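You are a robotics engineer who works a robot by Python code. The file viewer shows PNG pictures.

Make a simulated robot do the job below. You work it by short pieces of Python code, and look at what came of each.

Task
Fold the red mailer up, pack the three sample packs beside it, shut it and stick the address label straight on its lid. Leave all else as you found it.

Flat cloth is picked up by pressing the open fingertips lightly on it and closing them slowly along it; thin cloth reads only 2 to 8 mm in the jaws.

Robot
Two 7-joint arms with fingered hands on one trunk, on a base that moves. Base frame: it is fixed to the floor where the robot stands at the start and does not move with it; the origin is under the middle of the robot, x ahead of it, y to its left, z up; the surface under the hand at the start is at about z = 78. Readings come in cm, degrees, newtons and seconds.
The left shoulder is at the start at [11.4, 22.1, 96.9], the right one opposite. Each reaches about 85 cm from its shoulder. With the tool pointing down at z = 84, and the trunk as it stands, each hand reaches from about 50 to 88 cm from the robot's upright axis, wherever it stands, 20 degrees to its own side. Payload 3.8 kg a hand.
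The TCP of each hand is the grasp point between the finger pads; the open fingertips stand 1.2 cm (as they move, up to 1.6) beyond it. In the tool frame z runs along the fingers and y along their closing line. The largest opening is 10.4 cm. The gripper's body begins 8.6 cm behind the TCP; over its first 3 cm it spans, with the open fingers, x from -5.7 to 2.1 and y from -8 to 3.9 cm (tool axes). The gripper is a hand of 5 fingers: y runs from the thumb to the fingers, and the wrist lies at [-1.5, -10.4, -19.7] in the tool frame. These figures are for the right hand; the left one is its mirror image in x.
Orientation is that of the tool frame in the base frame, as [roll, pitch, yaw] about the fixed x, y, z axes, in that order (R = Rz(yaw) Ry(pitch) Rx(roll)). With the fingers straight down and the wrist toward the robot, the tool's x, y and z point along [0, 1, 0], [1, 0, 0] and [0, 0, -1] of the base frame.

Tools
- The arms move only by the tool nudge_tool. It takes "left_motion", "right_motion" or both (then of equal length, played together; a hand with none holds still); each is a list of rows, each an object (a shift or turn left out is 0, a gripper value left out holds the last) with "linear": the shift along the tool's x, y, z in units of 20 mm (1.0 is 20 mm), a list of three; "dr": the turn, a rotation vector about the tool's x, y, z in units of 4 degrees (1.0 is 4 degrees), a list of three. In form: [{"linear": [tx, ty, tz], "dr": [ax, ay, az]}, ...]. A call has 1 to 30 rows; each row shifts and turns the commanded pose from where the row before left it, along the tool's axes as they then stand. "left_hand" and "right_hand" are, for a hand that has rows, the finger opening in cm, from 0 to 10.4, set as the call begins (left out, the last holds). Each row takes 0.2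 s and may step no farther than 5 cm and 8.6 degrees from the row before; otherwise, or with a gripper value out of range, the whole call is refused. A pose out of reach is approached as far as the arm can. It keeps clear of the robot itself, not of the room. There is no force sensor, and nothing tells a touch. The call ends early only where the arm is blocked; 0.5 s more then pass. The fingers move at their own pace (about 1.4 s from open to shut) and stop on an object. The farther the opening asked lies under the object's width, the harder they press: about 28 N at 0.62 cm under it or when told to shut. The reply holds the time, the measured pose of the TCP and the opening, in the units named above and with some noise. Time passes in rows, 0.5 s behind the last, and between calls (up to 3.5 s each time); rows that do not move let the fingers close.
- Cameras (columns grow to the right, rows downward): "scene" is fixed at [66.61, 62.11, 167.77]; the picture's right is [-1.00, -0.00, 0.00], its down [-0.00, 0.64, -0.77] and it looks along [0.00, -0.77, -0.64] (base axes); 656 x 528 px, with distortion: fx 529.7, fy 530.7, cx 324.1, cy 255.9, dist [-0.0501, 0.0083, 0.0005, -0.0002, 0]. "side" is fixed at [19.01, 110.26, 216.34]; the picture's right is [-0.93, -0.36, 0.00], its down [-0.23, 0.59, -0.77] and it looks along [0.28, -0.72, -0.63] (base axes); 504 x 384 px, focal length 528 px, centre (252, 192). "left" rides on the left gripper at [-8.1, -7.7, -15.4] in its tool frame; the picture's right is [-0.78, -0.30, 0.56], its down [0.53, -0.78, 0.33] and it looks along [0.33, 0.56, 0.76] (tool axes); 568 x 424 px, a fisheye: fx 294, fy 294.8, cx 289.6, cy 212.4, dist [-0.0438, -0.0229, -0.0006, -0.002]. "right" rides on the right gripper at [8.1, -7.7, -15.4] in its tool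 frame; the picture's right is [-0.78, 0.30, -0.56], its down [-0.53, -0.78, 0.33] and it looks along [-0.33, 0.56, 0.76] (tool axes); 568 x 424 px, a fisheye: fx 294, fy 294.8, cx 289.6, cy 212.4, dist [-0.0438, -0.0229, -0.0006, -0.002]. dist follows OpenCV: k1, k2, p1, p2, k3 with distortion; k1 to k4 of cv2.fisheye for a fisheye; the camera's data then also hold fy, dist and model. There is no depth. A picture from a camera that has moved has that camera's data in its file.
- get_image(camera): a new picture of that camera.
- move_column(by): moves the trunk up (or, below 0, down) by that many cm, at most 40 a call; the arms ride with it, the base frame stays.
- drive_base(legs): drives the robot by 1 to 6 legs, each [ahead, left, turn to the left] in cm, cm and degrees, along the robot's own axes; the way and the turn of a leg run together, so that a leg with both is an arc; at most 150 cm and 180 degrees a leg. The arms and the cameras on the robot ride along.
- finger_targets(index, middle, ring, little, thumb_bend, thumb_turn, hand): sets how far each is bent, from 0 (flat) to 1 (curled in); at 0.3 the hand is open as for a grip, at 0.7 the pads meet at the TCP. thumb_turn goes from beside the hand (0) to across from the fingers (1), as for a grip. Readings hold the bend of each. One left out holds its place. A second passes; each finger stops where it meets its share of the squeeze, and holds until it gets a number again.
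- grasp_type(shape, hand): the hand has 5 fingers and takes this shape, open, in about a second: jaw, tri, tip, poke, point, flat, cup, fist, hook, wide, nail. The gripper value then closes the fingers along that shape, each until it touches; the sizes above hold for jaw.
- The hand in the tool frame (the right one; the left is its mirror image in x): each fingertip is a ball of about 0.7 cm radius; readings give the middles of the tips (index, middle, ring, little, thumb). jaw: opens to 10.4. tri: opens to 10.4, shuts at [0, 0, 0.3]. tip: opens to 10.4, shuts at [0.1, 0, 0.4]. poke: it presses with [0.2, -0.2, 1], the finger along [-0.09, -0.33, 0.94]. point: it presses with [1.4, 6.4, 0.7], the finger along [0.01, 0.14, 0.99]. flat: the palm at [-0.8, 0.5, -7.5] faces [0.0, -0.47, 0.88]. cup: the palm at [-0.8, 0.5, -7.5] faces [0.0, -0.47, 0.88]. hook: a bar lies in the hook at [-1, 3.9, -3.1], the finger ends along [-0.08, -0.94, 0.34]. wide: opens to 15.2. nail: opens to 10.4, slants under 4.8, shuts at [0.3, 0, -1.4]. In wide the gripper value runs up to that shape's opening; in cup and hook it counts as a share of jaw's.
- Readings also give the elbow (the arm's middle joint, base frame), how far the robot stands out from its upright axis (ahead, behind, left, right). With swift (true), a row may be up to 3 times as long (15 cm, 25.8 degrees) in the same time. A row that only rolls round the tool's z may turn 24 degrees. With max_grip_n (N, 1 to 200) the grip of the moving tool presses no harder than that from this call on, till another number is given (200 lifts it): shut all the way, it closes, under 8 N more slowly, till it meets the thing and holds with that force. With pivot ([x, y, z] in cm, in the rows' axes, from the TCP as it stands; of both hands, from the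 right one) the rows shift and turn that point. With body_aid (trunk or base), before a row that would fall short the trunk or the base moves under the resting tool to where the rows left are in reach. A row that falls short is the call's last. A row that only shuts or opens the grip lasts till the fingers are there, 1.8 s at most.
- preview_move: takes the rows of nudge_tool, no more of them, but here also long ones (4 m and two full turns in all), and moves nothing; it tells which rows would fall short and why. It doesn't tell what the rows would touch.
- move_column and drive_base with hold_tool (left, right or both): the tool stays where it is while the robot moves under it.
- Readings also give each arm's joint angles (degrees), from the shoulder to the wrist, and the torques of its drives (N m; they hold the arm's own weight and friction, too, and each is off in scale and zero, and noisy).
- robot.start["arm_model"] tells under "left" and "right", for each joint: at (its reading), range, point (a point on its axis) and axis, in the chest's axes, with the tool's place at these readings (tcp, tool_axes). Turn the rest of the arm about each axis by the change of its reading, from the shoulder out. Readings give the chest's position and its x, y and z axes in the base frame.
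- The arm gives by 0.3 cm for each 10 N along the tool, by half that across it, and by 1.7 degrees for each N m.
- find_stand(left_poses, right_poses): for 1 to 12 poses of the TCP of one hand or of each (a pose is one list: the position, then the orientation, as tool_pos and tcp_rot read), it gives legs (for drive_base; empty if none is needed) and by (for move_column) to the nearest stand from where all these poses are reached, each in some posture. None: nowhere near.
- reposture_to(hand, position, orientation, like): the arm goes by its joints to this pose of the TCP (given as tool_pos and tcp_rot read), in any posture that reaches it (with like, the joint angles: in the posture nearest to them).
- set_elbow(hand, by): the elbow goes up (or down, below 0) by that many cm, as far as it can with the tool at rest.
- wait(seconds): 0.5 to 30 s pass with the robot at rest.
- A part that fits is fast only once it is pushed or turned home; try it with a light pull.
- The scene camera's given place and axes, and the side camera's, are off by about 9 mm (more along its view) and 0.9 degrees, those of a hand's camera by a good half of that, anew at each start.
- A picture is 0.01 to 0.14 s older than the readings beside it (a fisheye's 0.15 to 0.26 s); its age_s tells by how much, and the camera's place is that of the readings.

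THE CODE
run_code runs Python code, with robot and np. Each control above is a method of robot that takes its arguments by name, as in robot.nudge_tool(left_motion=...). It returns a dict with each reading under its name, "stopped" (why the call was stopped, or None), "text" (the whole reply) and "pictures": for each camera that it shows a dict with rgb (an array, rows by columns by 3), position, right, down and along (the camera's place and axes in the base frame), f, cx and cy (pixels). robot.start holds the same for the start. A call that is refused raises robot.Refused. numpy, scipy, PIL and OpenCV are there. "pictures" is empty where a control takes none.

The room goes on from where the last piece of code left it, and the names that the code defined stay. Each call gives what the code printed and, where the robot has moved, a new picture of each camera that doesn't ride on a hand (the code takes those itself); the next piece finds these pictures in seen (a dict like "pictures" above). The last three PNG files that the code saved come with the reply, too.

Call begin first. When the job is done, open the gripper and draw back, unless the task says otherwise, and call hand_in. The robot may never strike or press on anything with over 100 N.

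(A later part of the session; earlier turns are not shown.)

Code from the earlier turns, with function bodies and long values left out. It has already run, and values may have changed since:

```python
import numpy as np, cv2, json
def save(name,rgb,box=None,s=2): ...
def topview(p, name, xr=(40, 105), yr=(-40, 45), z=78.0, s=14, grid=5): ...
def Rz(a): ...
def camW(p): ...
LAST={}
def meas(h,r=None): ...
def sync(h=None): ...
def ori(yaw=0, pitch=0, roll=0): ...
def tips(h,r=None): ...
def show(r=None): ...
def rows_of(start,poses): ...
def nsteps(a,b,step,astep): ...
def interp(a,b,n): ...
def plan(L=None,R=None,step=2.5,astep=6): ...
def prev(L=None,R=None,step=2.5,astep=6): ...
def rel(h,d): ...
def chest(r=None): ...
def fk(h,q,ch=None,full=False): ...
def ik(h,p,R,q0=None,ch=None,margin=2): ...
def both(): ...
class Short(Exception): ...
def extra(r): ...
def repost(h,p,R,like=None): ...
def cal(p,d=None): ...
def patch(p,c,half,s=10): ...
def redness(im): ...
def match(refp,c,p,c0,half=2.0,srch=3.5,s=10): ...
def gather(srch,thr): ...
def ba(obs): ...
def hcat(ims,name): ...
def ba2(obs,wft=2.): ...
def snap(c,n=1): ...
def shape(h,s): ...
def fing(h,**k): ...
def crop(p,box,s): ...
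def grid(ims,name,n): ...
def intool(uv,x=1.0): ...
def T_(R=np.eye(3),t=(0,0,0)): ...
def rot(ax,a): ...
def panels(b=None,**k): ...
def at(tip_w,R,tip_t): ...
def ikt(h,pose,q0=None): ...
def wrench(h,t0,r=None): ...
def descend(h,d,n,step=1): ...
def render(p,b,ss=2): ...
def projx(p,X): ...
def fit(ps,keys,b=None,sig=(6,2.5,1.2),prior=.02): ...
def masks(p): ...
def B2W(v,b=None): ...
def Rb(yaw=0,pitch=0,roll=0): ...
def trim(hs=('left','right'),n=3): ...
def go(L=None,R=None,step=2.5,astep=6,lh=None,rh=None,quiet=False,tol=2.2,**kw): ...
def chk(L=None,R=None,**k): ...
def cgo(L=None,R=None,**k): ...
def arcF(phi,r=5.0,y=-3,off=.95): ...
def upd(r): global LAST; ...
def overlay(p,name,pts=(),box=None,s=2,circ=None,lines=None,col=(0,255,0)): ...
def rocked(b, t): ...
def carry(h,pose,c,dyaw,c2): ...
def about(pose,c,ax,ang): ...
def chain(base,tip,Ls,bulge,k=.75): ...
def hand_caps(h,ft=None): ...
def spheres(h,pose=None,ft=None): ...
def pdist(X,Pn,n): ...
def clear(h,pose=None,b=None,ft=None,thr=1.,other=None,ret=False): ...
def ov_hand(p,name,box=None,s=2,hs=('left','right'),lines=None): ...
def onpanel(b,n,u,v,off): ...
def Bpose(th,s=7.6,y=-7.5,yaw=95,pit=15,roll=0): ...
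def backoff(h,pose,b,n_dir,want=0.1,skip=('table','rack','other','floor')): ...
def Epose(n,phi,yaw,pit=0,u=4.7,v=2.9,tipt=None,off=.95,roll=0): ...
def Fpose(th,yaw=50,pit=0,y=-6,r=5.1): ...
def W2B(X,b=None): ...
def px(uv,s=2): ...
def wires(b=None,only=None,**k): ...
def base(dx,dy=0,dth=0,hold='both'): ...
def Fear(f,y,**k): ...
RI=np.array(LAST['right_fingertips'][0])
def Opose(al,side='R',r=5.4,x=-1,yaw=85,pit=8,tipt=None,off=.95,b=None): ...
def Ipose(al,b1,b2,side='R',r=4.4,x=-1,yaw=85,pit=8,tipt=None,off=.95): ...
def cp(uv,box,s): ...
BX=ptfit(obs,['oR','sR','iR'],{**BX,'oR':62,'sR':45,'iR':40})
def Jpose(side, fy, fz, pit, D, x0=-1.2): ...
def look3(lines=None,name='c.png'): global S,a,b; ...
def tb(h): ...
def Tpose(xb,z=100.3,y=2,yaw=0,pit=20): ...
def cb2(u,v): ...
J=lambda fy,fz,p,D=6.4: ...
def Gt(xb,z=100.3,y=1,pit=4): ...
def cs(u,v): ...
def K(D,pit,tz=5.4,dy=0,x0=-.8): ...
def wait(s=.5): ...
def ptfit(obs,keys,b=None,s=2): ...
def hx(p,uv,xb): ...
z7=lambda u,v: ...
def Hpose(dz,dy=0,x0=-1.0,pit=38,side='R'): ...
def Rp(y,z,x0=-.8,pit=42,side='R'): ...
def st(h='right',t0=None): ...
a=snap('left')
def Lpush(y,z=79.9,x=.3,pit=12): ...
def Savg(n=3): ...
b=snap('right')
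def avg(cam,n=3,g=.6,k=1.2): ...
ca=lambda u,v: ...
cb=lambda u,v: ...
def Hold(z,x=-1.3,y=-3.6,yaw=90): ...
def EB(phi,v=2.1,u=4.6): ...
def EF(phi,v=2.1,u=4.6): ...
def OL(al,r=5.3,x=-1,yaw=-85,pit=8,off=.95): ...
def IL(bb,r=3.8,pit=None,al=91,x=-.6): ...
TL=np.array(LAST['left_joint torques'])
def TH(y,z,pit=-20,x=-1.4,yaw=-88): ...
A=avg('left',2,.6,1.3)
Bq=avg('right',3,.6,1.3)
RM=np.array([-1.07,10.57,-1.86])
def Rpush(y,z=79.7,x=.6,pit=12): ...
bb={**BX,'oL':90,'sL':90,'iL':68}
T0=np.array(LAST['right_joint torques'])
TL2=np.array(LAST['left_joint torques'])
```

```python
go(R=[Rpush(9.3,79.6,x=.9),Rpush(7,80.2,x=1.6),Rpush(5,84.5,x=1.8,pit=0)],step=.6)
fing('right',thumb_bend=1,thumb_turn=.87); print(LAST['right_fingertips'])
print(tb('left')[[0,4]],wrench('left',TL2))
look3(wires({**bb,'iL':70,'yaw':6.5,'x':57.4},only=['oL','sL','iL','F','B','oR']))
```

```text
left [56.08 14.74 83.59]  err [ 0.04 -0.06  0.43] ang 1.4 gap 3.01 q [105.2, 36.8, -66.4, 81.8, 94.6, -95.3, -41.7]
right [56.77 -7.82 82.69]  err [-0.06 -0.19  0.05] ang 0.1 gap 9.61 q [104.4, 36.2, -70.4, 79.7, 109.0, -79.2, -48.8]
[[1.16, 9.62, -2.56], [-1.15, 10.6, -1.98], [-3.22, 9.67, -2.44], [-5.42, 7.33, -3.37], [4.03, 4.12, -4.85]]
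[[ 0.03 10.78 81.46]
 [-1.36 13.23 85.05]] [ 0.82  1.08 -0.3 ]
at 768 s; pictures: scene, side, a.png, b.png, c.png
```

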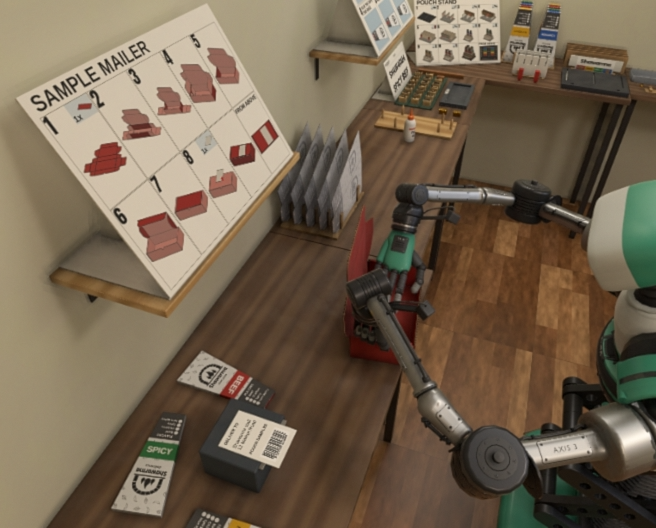

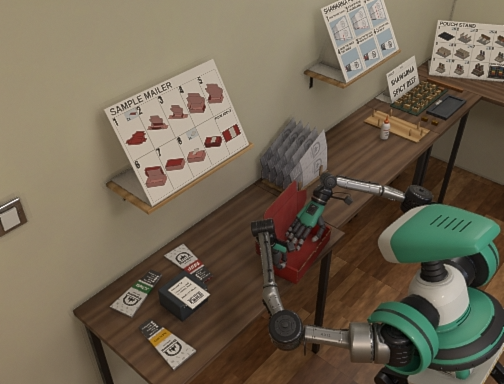

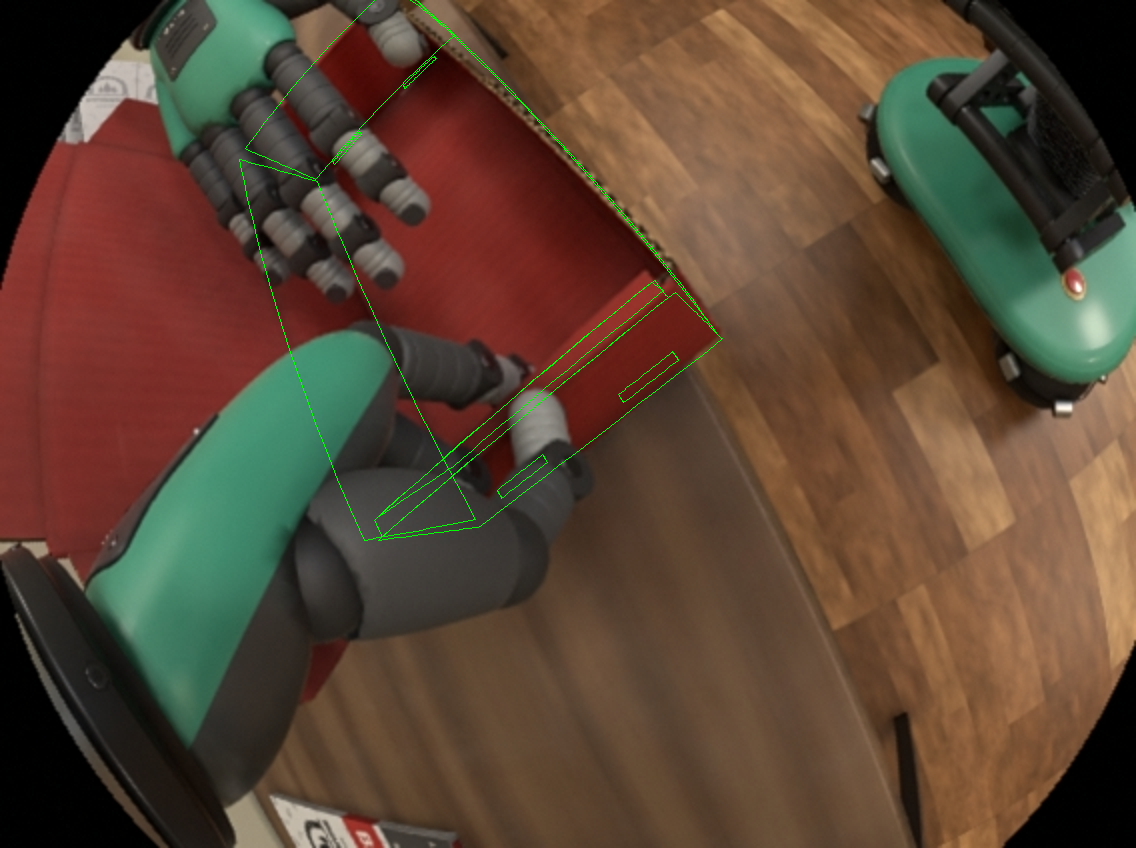

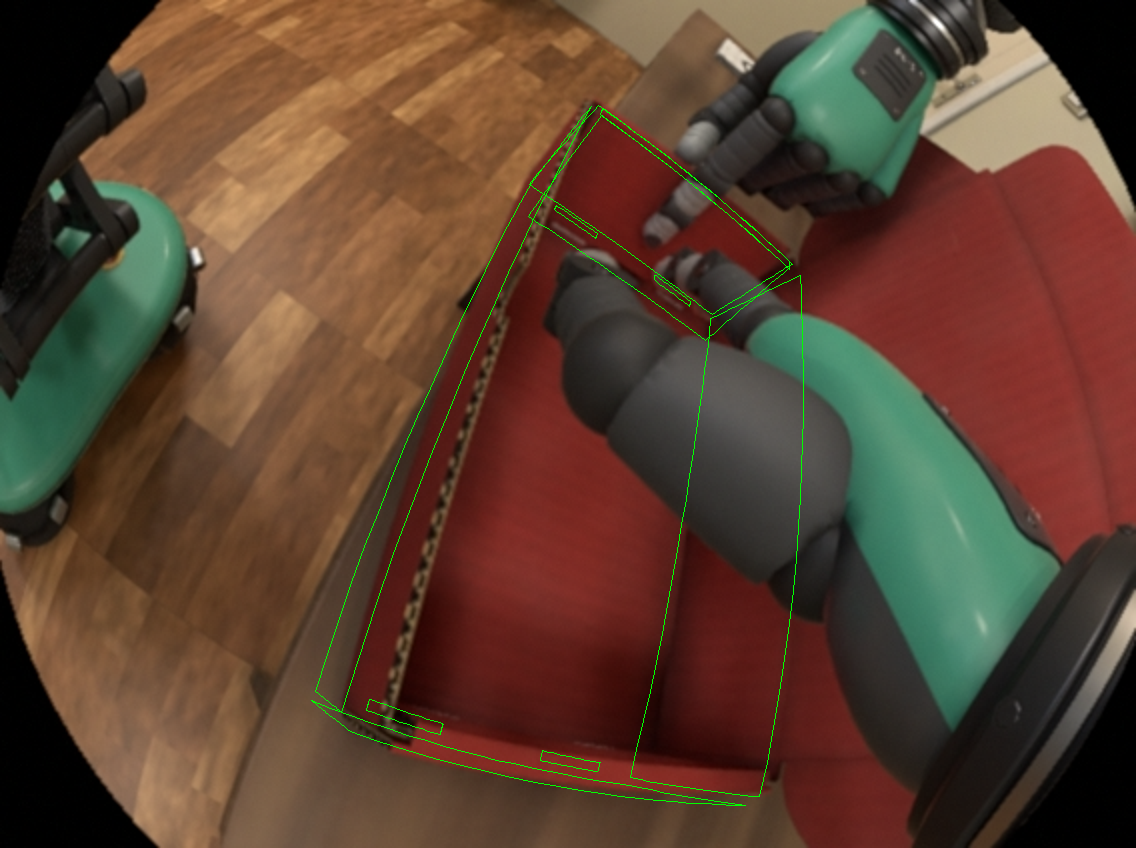

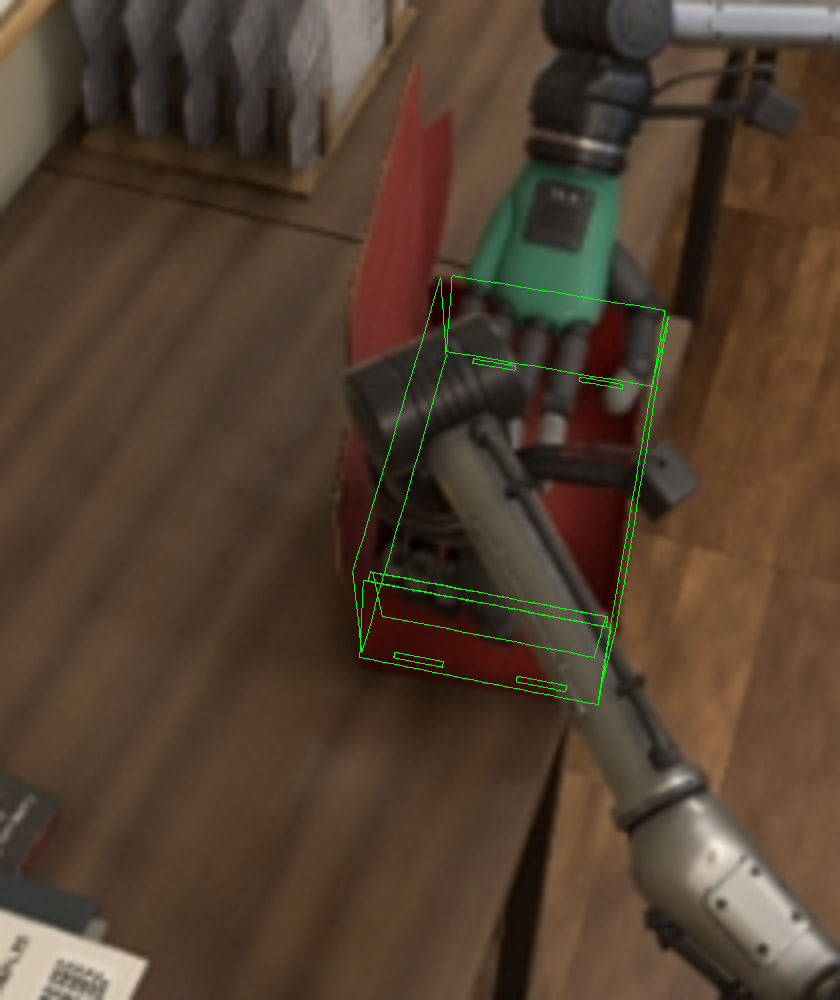

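```python
A=avg('left',2,.6,1.3); Bq=avg('right',3,.6,1.3)
save('a.png',A['rgb'],(220,90,380,230),6); save('b.png',Bq['rgb'],(240,30,420,180),6)
print(LAST['right_fingertips'],LAST['right_bend'])
```

```text
[[1.16, 9.62, -2.56], [-1.15, 10.6, -1.98], [-3.22, 9.67, -2.44], [-5.42, 7.33, -3.37], [4.03, 4.12, -4.85]] [0.01, 0.0, 0.0, 0.01, 0.98, 0.1]
at 768 s; pictures: a.png, b.png
```

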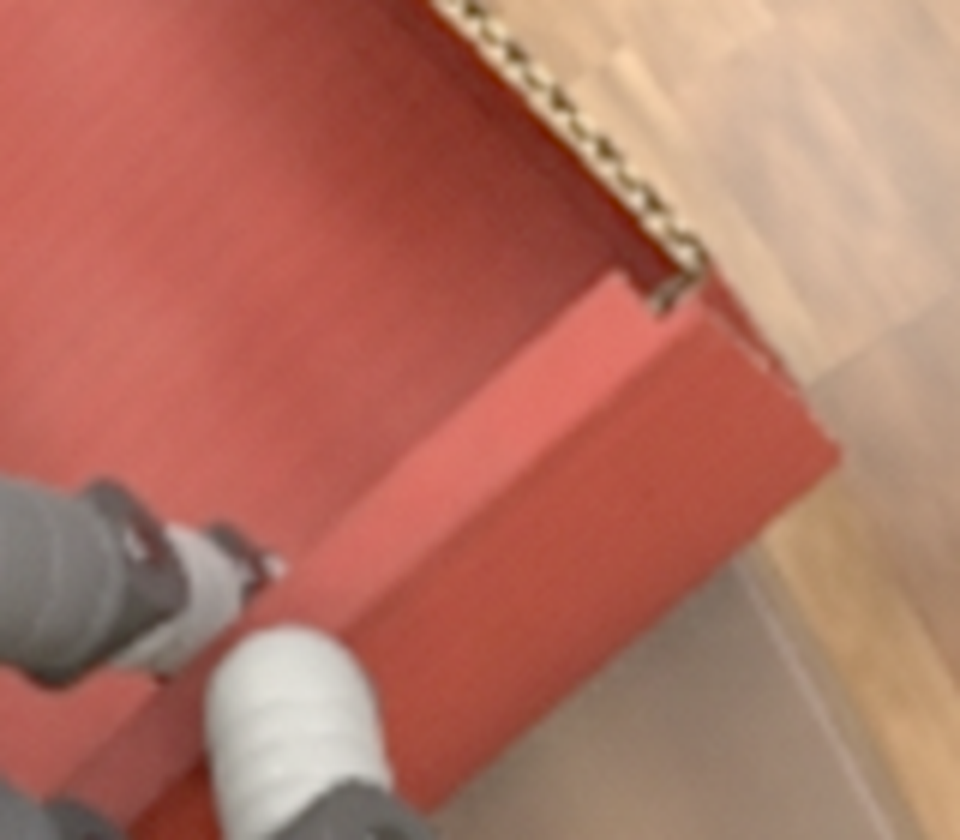

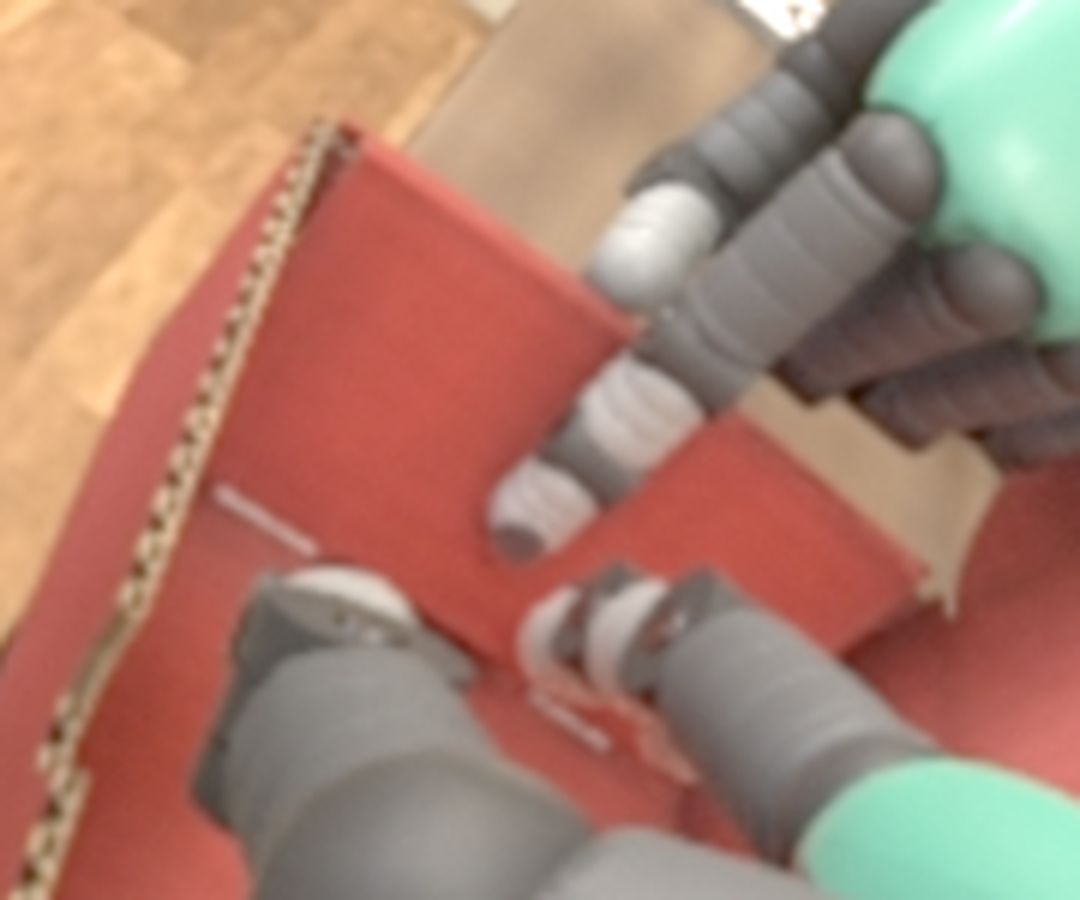

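```python
ca=lambda u,v:((220+u/6)*2,(90+v/6)*2); cb=lambda u,v:((240+u/6)*2,(30+v/6)*2)
obs=[(A,ca(842,455),'oL',('v',3)),(A,ca(705,310),'oL',('v',2)),(A,ca(615,270),'iL',('v',3)),(A,ca(705,262),'F',('v',1)),(A,ca(430,812),'oL',3),(A,ca(450,15),'F',1),
(Bq,cb(352,125),'oL',('v',2)),(Bq,cb(925,575),'oL',('v',1)),(Bq,cb(267,520),'iL',('p',6.4,3.38,-.1)),(Bq,cb(568,720),'iL',('p',6.4,-3.38,-.1)),(b,(390,748),'oR',('v',1)),(b,(783,770),'B',('v',1)),(b,(440,520),'F',1)]
BXold=dict(BX)
b1=ptfit(obs,['x','y','yaw','F','B','oL','sL','iL'],{**bb,'iL':70,'yaw':6.5,'x':57.4})
BX.update(b1); print(tb('left')[[0,4]])
print(W2B(onpanel(BX,'iL',6.5,0,0)))
shape('right','point'); fing('right',index=0); print(LAST['right_fingertips'])
```

```text
{'x': 57.79, 'y': -1.82, 'yaw': 9.3, 'F': 87.59, 'B': 80.74, 'oL': 91.11, 'sL': 69.65, 'iL': 100.15} [ 2.2  0.7  0.4 -1.   2.5  0.7  1.2  2.3  1.4 -2.1 -1.6  1.8  0.6  2.7  0.5  0.2  0.5 -0.1  1.4  0.7  0.4  6.2  1.1]
[[-0.24 10.69 81.46]
 [-1.26 13.33 85.05]]
[-0.   11.06 78.23]
[[1.25, 9.42, -2.26], [-1.0, -0.74, -5.7], [-2.53, -0.97, -6.13], [-3.61, -0.97, -6.45], [1.74, 3.22, -2.77]]
at 770 s; pictures: scene, side
```

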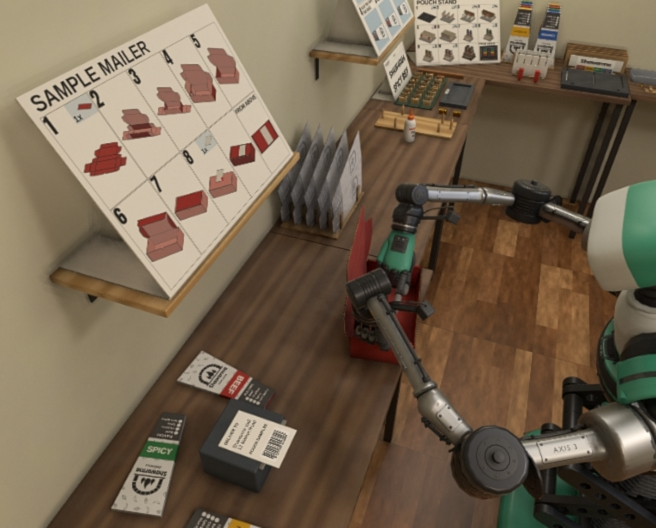

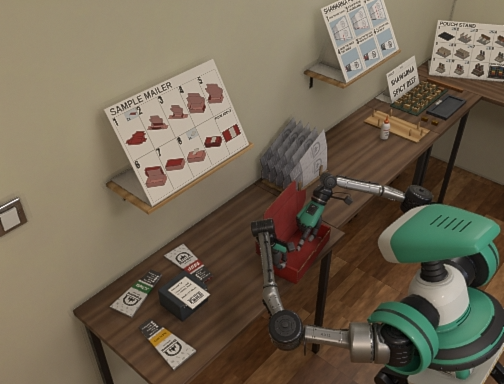

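```python
def Ip(y,z=79.8,x=-1.4,pit=-3,yaw=90): return at(B2W([x,y,z]),Rb(yaw,pit),RI)
for y in (7,9.5,11.3): print(y,clear('right',Ip(y),BX,thr=.7))
go(R=[Ip(6,83),Ip(8,80.2),Ip(9.5)],step=1.2); T0=np.array(LAST['right_joint torques']); TL2=np.array(LAST['left_joint torques'])
for y in (10.4,10.9,11.4,11.9):
    go(R=Ip(y),step=.3,quiet=True); print(y,tb('right')[0],wrench('right',T0),'L',tb('left')[[0,4]].ravel(),wrench('left',TL2))
look3(wires({**BX,'sL':90,'iL':90},only=['oL','sL','iL','F','B']))
```

```text
7 {'floor': (0.6, 'idx3'), 'other': (3.0, 'idx3', 'idx3')}
9.5 {'floor': (0.6, 'idx3'), 'other': (0.9, 'idx3', 'idx3')}
11.3 {'floor': (0.6, 'idx3'), 'eFL': (0.3, 'idx3'), 'iL': (-0.7, 'idx3'), 'other': (-0.3, 'idx2', 'idx3')}
left [56.08 14.76 83.57]  err [ 0.05 -0.05  0.41] ang 1.3 gap 3.01 q [105.2, 36.8, -66.4, 81.8, 94.5, -95.3, -41.7]
right [57.62 -2.12 77.8 ]  err [ 0.06 -0.07 -0.01] ang 0.2 gap 4.97 q [102.3, 23.8, -73.0, 69.5, 105.2, -79.9, -56.1]
10.4 [-1.27 10.07 79.8 ] [ 0.52 -3.29  1.62] L [-0.24 10.74 81.47 -1.27 13.32 85.  ] [-0.49  1.59  0.68]
10.9 [-1.27 10.63 79.6 ] [ 0.86 -7.63  1.77] L [-0.28 11.25 81.55 -1.31 13.73 85.18] [-0.59  4.47  1.98]
11.4 [-1.49 10.95 79.87] [-0.   -8.86  0.76] L [-0.24 11.6  81.63 -1.22 13.98 84.99] [-1.16  7.01  2.07]
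11.9 [-1.34 11.3  80.  ] [ 2.19 -7.83  1.11] L [-0.17 11.88 81.6  -1.2  14.01 85.01] [-1.03  7.51  2.62]
at 776 s; pictures: scene, side, a.png, b.png, c.png
```

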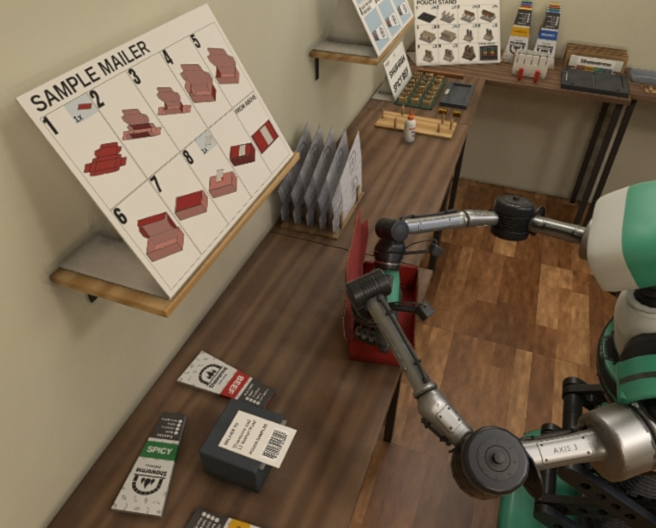

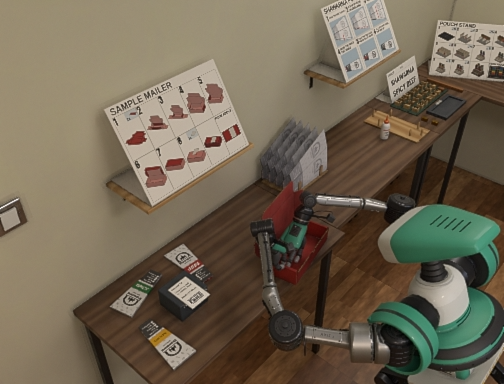

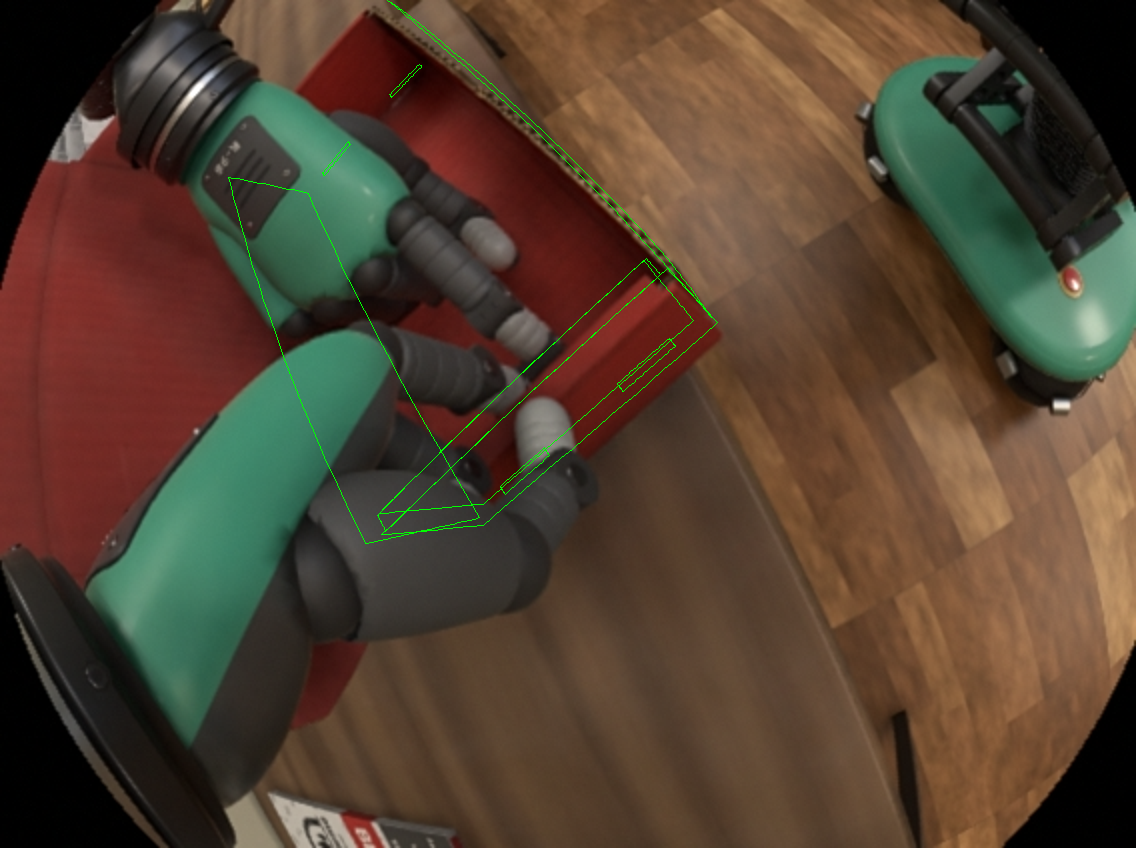

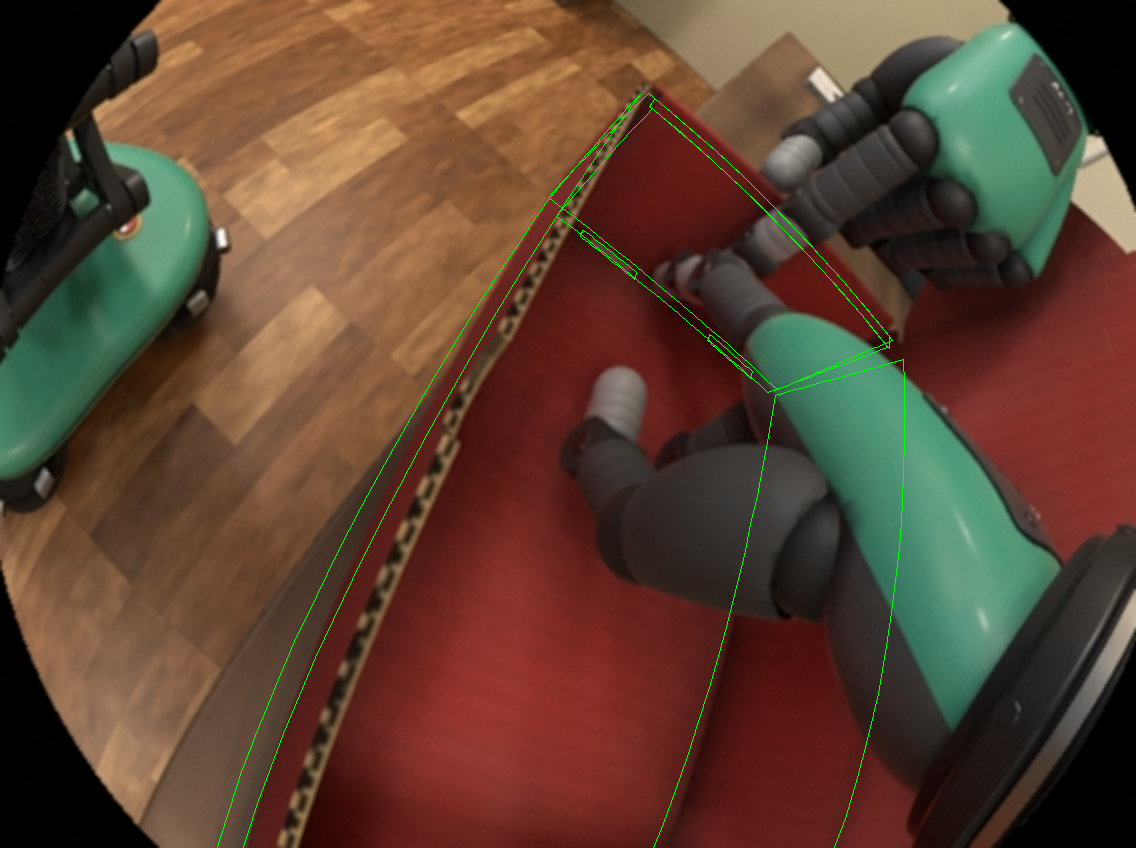

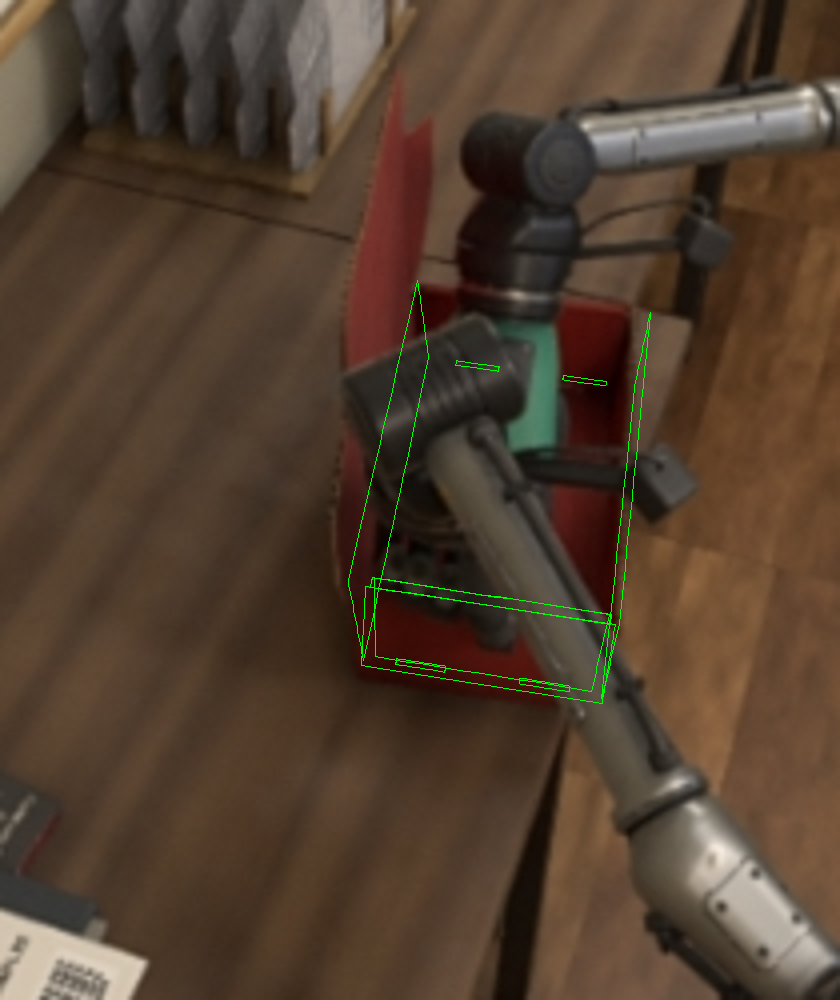

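```python
A=avg('left',2,.6,1.3); Bq=avg('right',4,.5,1.6)
save('a.png',A['rgb'],(220,90,380,230),6); save('b.png',Bq['rgb'],(260,30,460,210),5.5)
print(LAST['left_bend'])
```

```text
[0.33, 1.0, 0.99, 0.98, 0.94, 0.86]
at 776 s; pictures: a.png, b.png
```

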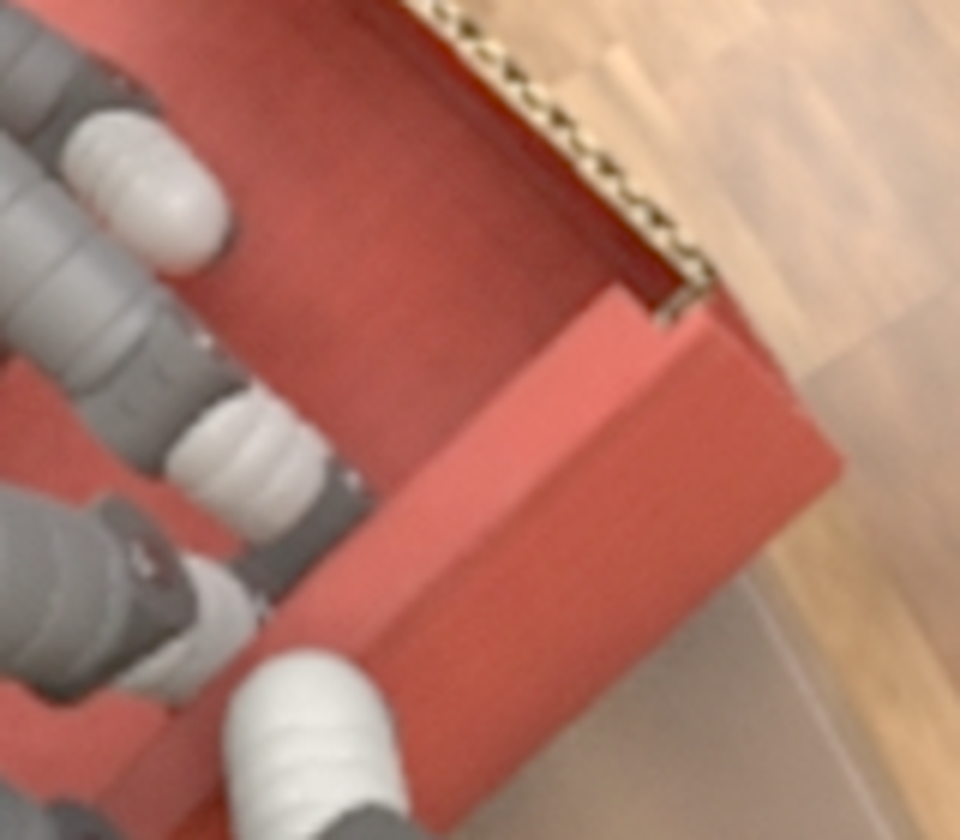

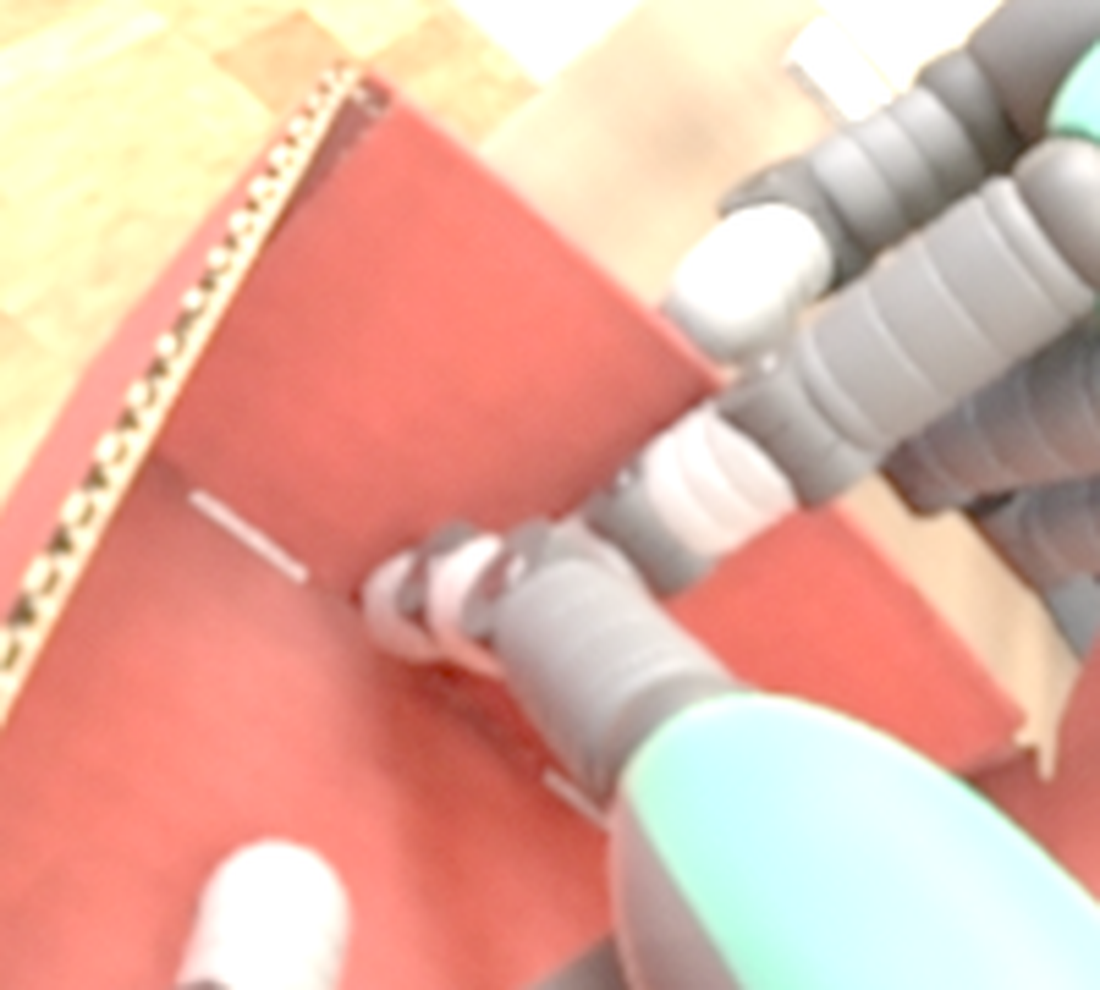

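```python
cb=lambda u,v:((260+u/5.5)*2,(30+v/5.5)*2)
obs=[(A,ca(845,468),'oL',('v',3)),(A,ca(710,320),'oL',('v',2)),(A,ca(615,283),'iL',('v',3)),(A,ca(715,272),'F',('v',1)),(A,ca(440,830),'oL',3),(A,ca(430,10),'F',1),(a,(375,8),'F',('v',2)),
(Bq,cb(372,75),'oL',('v',2)),(Bq,cb(250,537),'iL',('p',6.4,3.38,-.1)),(b,(300,800),'F',1)]
b1=ptfit(obs,['x','y','yaw','F','oL','sL','iL'])
Pn=panels(b1); 
def inb(X,b_): return rot('z',-b_['yaw'])@(np.asarray(X)-[b_['x'],b_['y'],0])
print(inb(onpanel(b1,'iL',6.5,0,0),b1),inb(tips('right')[0],b1),inb(tips('left')[0],b1),inb(tips('left')[4],b1))
for y in (12.4,12.9):
    go(R=Ip(y,79.6),step=.3,quiet=True); print(y,tb('right')[0],wrench('right',T0),'L',tb('left')[[0,4]].ravel(),wrench('left',TL2))
A=avg('left',2,.6,1.3); Bq=avg('right',4,.55,1.4)
save('a.png',A['rgb'],None,2); save('b.png',Bq['rgb'],(260,30,460,210),5.5)
```

```text
{'x': 58.14, 'y': -1.11, 'yaw': 10.78, 'F': 86.98, 'oL': 90.64, 'sL': 71.1, 'iL': 105.82} [ 0.7 -0.8 -0.8 -0.9  2.   0.6 -0.7  0.9  0.1 -1.7 -0.3 -1.4  0.3  1.8  1.   0.4  0.4]
[-0.   11.86 78.15] [-1.53 10.7  80.  ] [-0.34 11.25 81.6 ] [-1.32 13.4  85.01]
12.4 [-1.39 11.9  79.51] [-1.51 -9.75  1.03] L [-0.12 11.98 81.55 -1.19 14.01 84.96] [-1.07  7.    1.42]
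12.9 [-1.3  11.89 79.34] [  1.83 -10.17   3.6 ] L [-0.13 12.09 81.69 -1.2  13.95 85.  ] [-0.89  7.55  2.11]
at 778 s; pictures: scene, side, a.png, b.png
```

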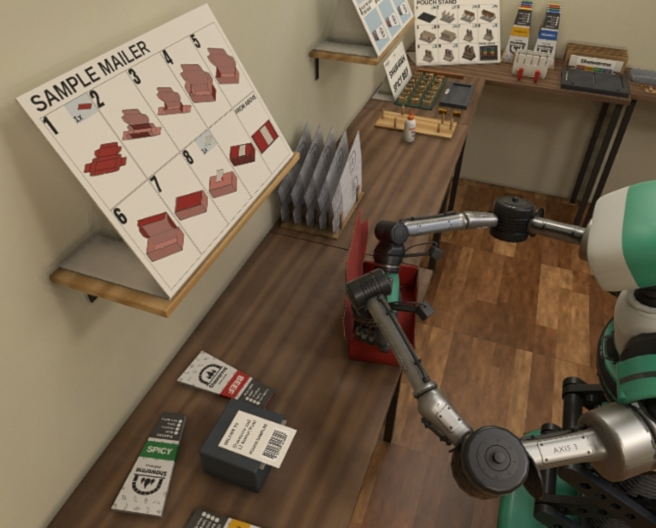

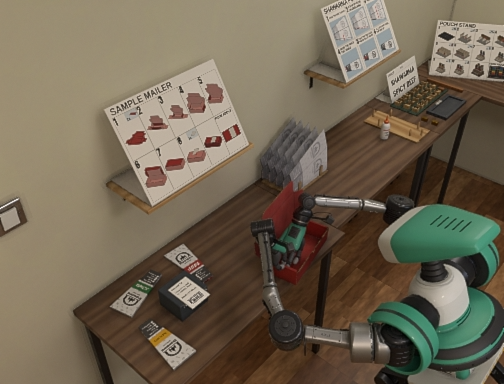

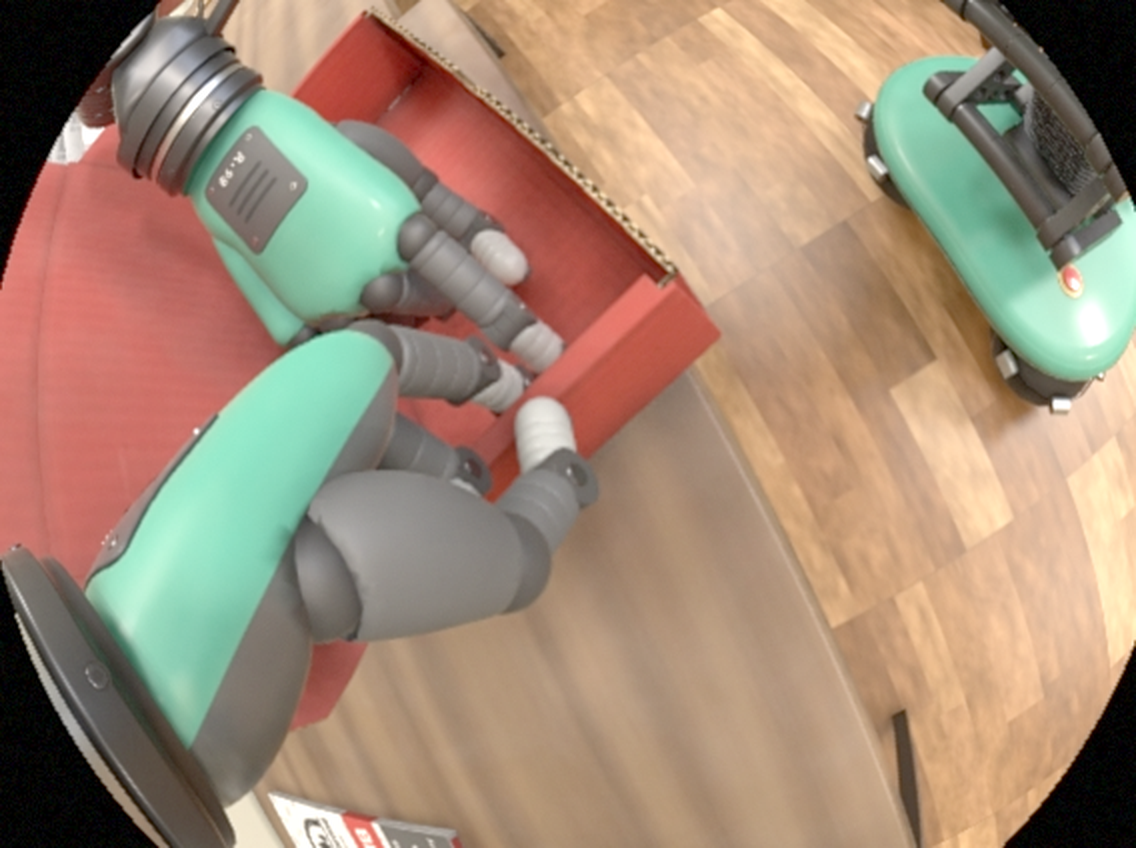

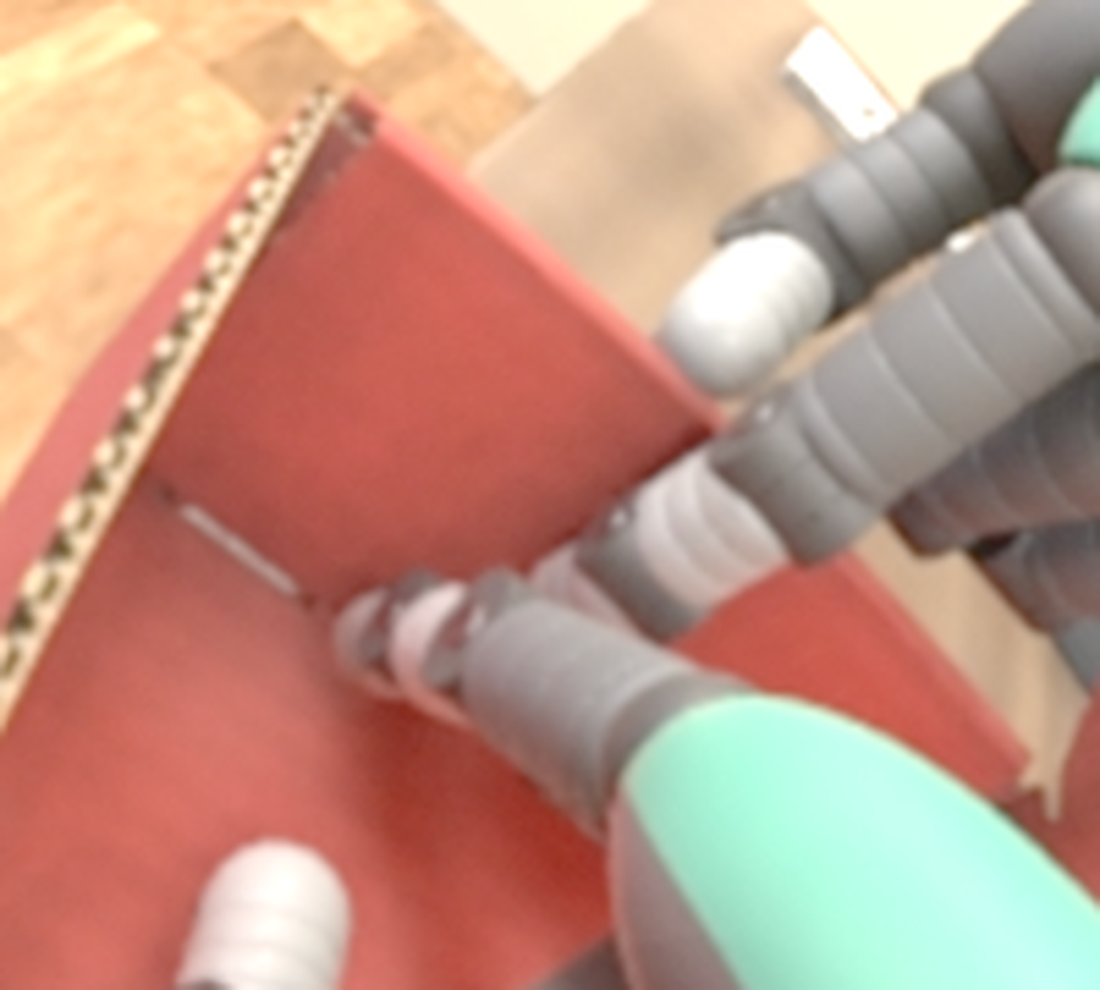

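```python
BXp=dict(BX)
BX.update(b1); BX.update(sL=75,iL=105,oL=90.5)
X,r,N=spheres('left')
Xb=np.array([W2B(x) for x in X])
for n in sorted(set(N)):
    i=[k for k in range(len(N)) if N[k]==n]
    d=np.hypot(Xb[i,1]-12.3,Xb[i,2]-84.7)-r[i]; k=i[d.argmin()]
    if d.min()<4: print(n,round(d.min(),2),Xb[k].round(2),r[k])
print(tb('left'),tb('right')[0])
```

```text
idx1 1.94 [-0.69 10.01 86.47] 0.95
idx2 1.24 [-0.59 10.21 84.73] 0.85
idx3 1.5 [-0.52 10.35 83.58] 0.75
lit1 1.76 [ 4.29 11.94 87.38] 0.95
lit2 1.86 [ 4.29 11.94 87.38] 0.85
lit3 3.3 [ 4.06 14.71 87.95] 0.75
mid1 0.31 [ 1.54 13.   85.74] 0.95
mid2 0.41 [ 1.54 13.   85.74] 0.85
mid3 3.31 [ 1.82 15.52 87.17] 0.75
ring1 0.71 [ 3.26 13.04 86.18] 0.95
ring2 0.81 [ 3.26 13.04 86.18] 0.85
ring3 3.65 [ 3.32 15.55 87.66] 0.75
th2 2.35 [-1.63 15.35 86.08] 1.0
th3 0.29 [-1.32 13.34 85.  ] 0.8
[[-0.29 11.46 81.69]
 [ 1.79 14.97 89.31]
 [ 3.42 14.9  89.77]
 [ 4.52 14.77 90.05]
 [-1.32 13.34 85.  ]] [-1.47 11.28 79.34]
at 778 s; pictures: none, as the robot has not moved
```

```python
dy=rot('z',BX['yaw'])@np.array([0,1.,0])
for i in range(3):
    go(L=rel('left',-dy*.08+[0,0,-.35]),step=.3,quiet=True); print(tb('left')[[0,4]].ravel(),meas('left')[0].round(2),wrench('left',TL2),'R',tb('right')[0],wrench('right',T0))
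A=avg('left',2,.6,1.3); Bq=avg('right',4,.55,1.4)
save('a.png',A['rgb'],None,2); save('b.png',Bq['rgb'],(260,30,460,210),5.5)
```

```text
[-0.25 11.38 81.51 -1.35 13.31 84.87] [56.13 15.02 83.48] [-1.62  9.16  7.26] R [-1.5  11.11 79.49] [  2.3  -11.12   1.29]
[-0.35 11.3  81.5  -1.42 13.25 84.87] [56.06 14.83 83.37] [-0.37 10.16 10.78] R [-1.57 11.13 79.36] [  2.68 -11.57   1.71]
[-0.3  11.47 81.52 -1.31 13.35 84.67] [56.05 14.79 83.31] [-1.52 11.24 13.95] R [-1.51 11.21 79.52] [  2.98 -11.49   1.19]
at 781 s; pictures: scene, side, a.png, b.png
```

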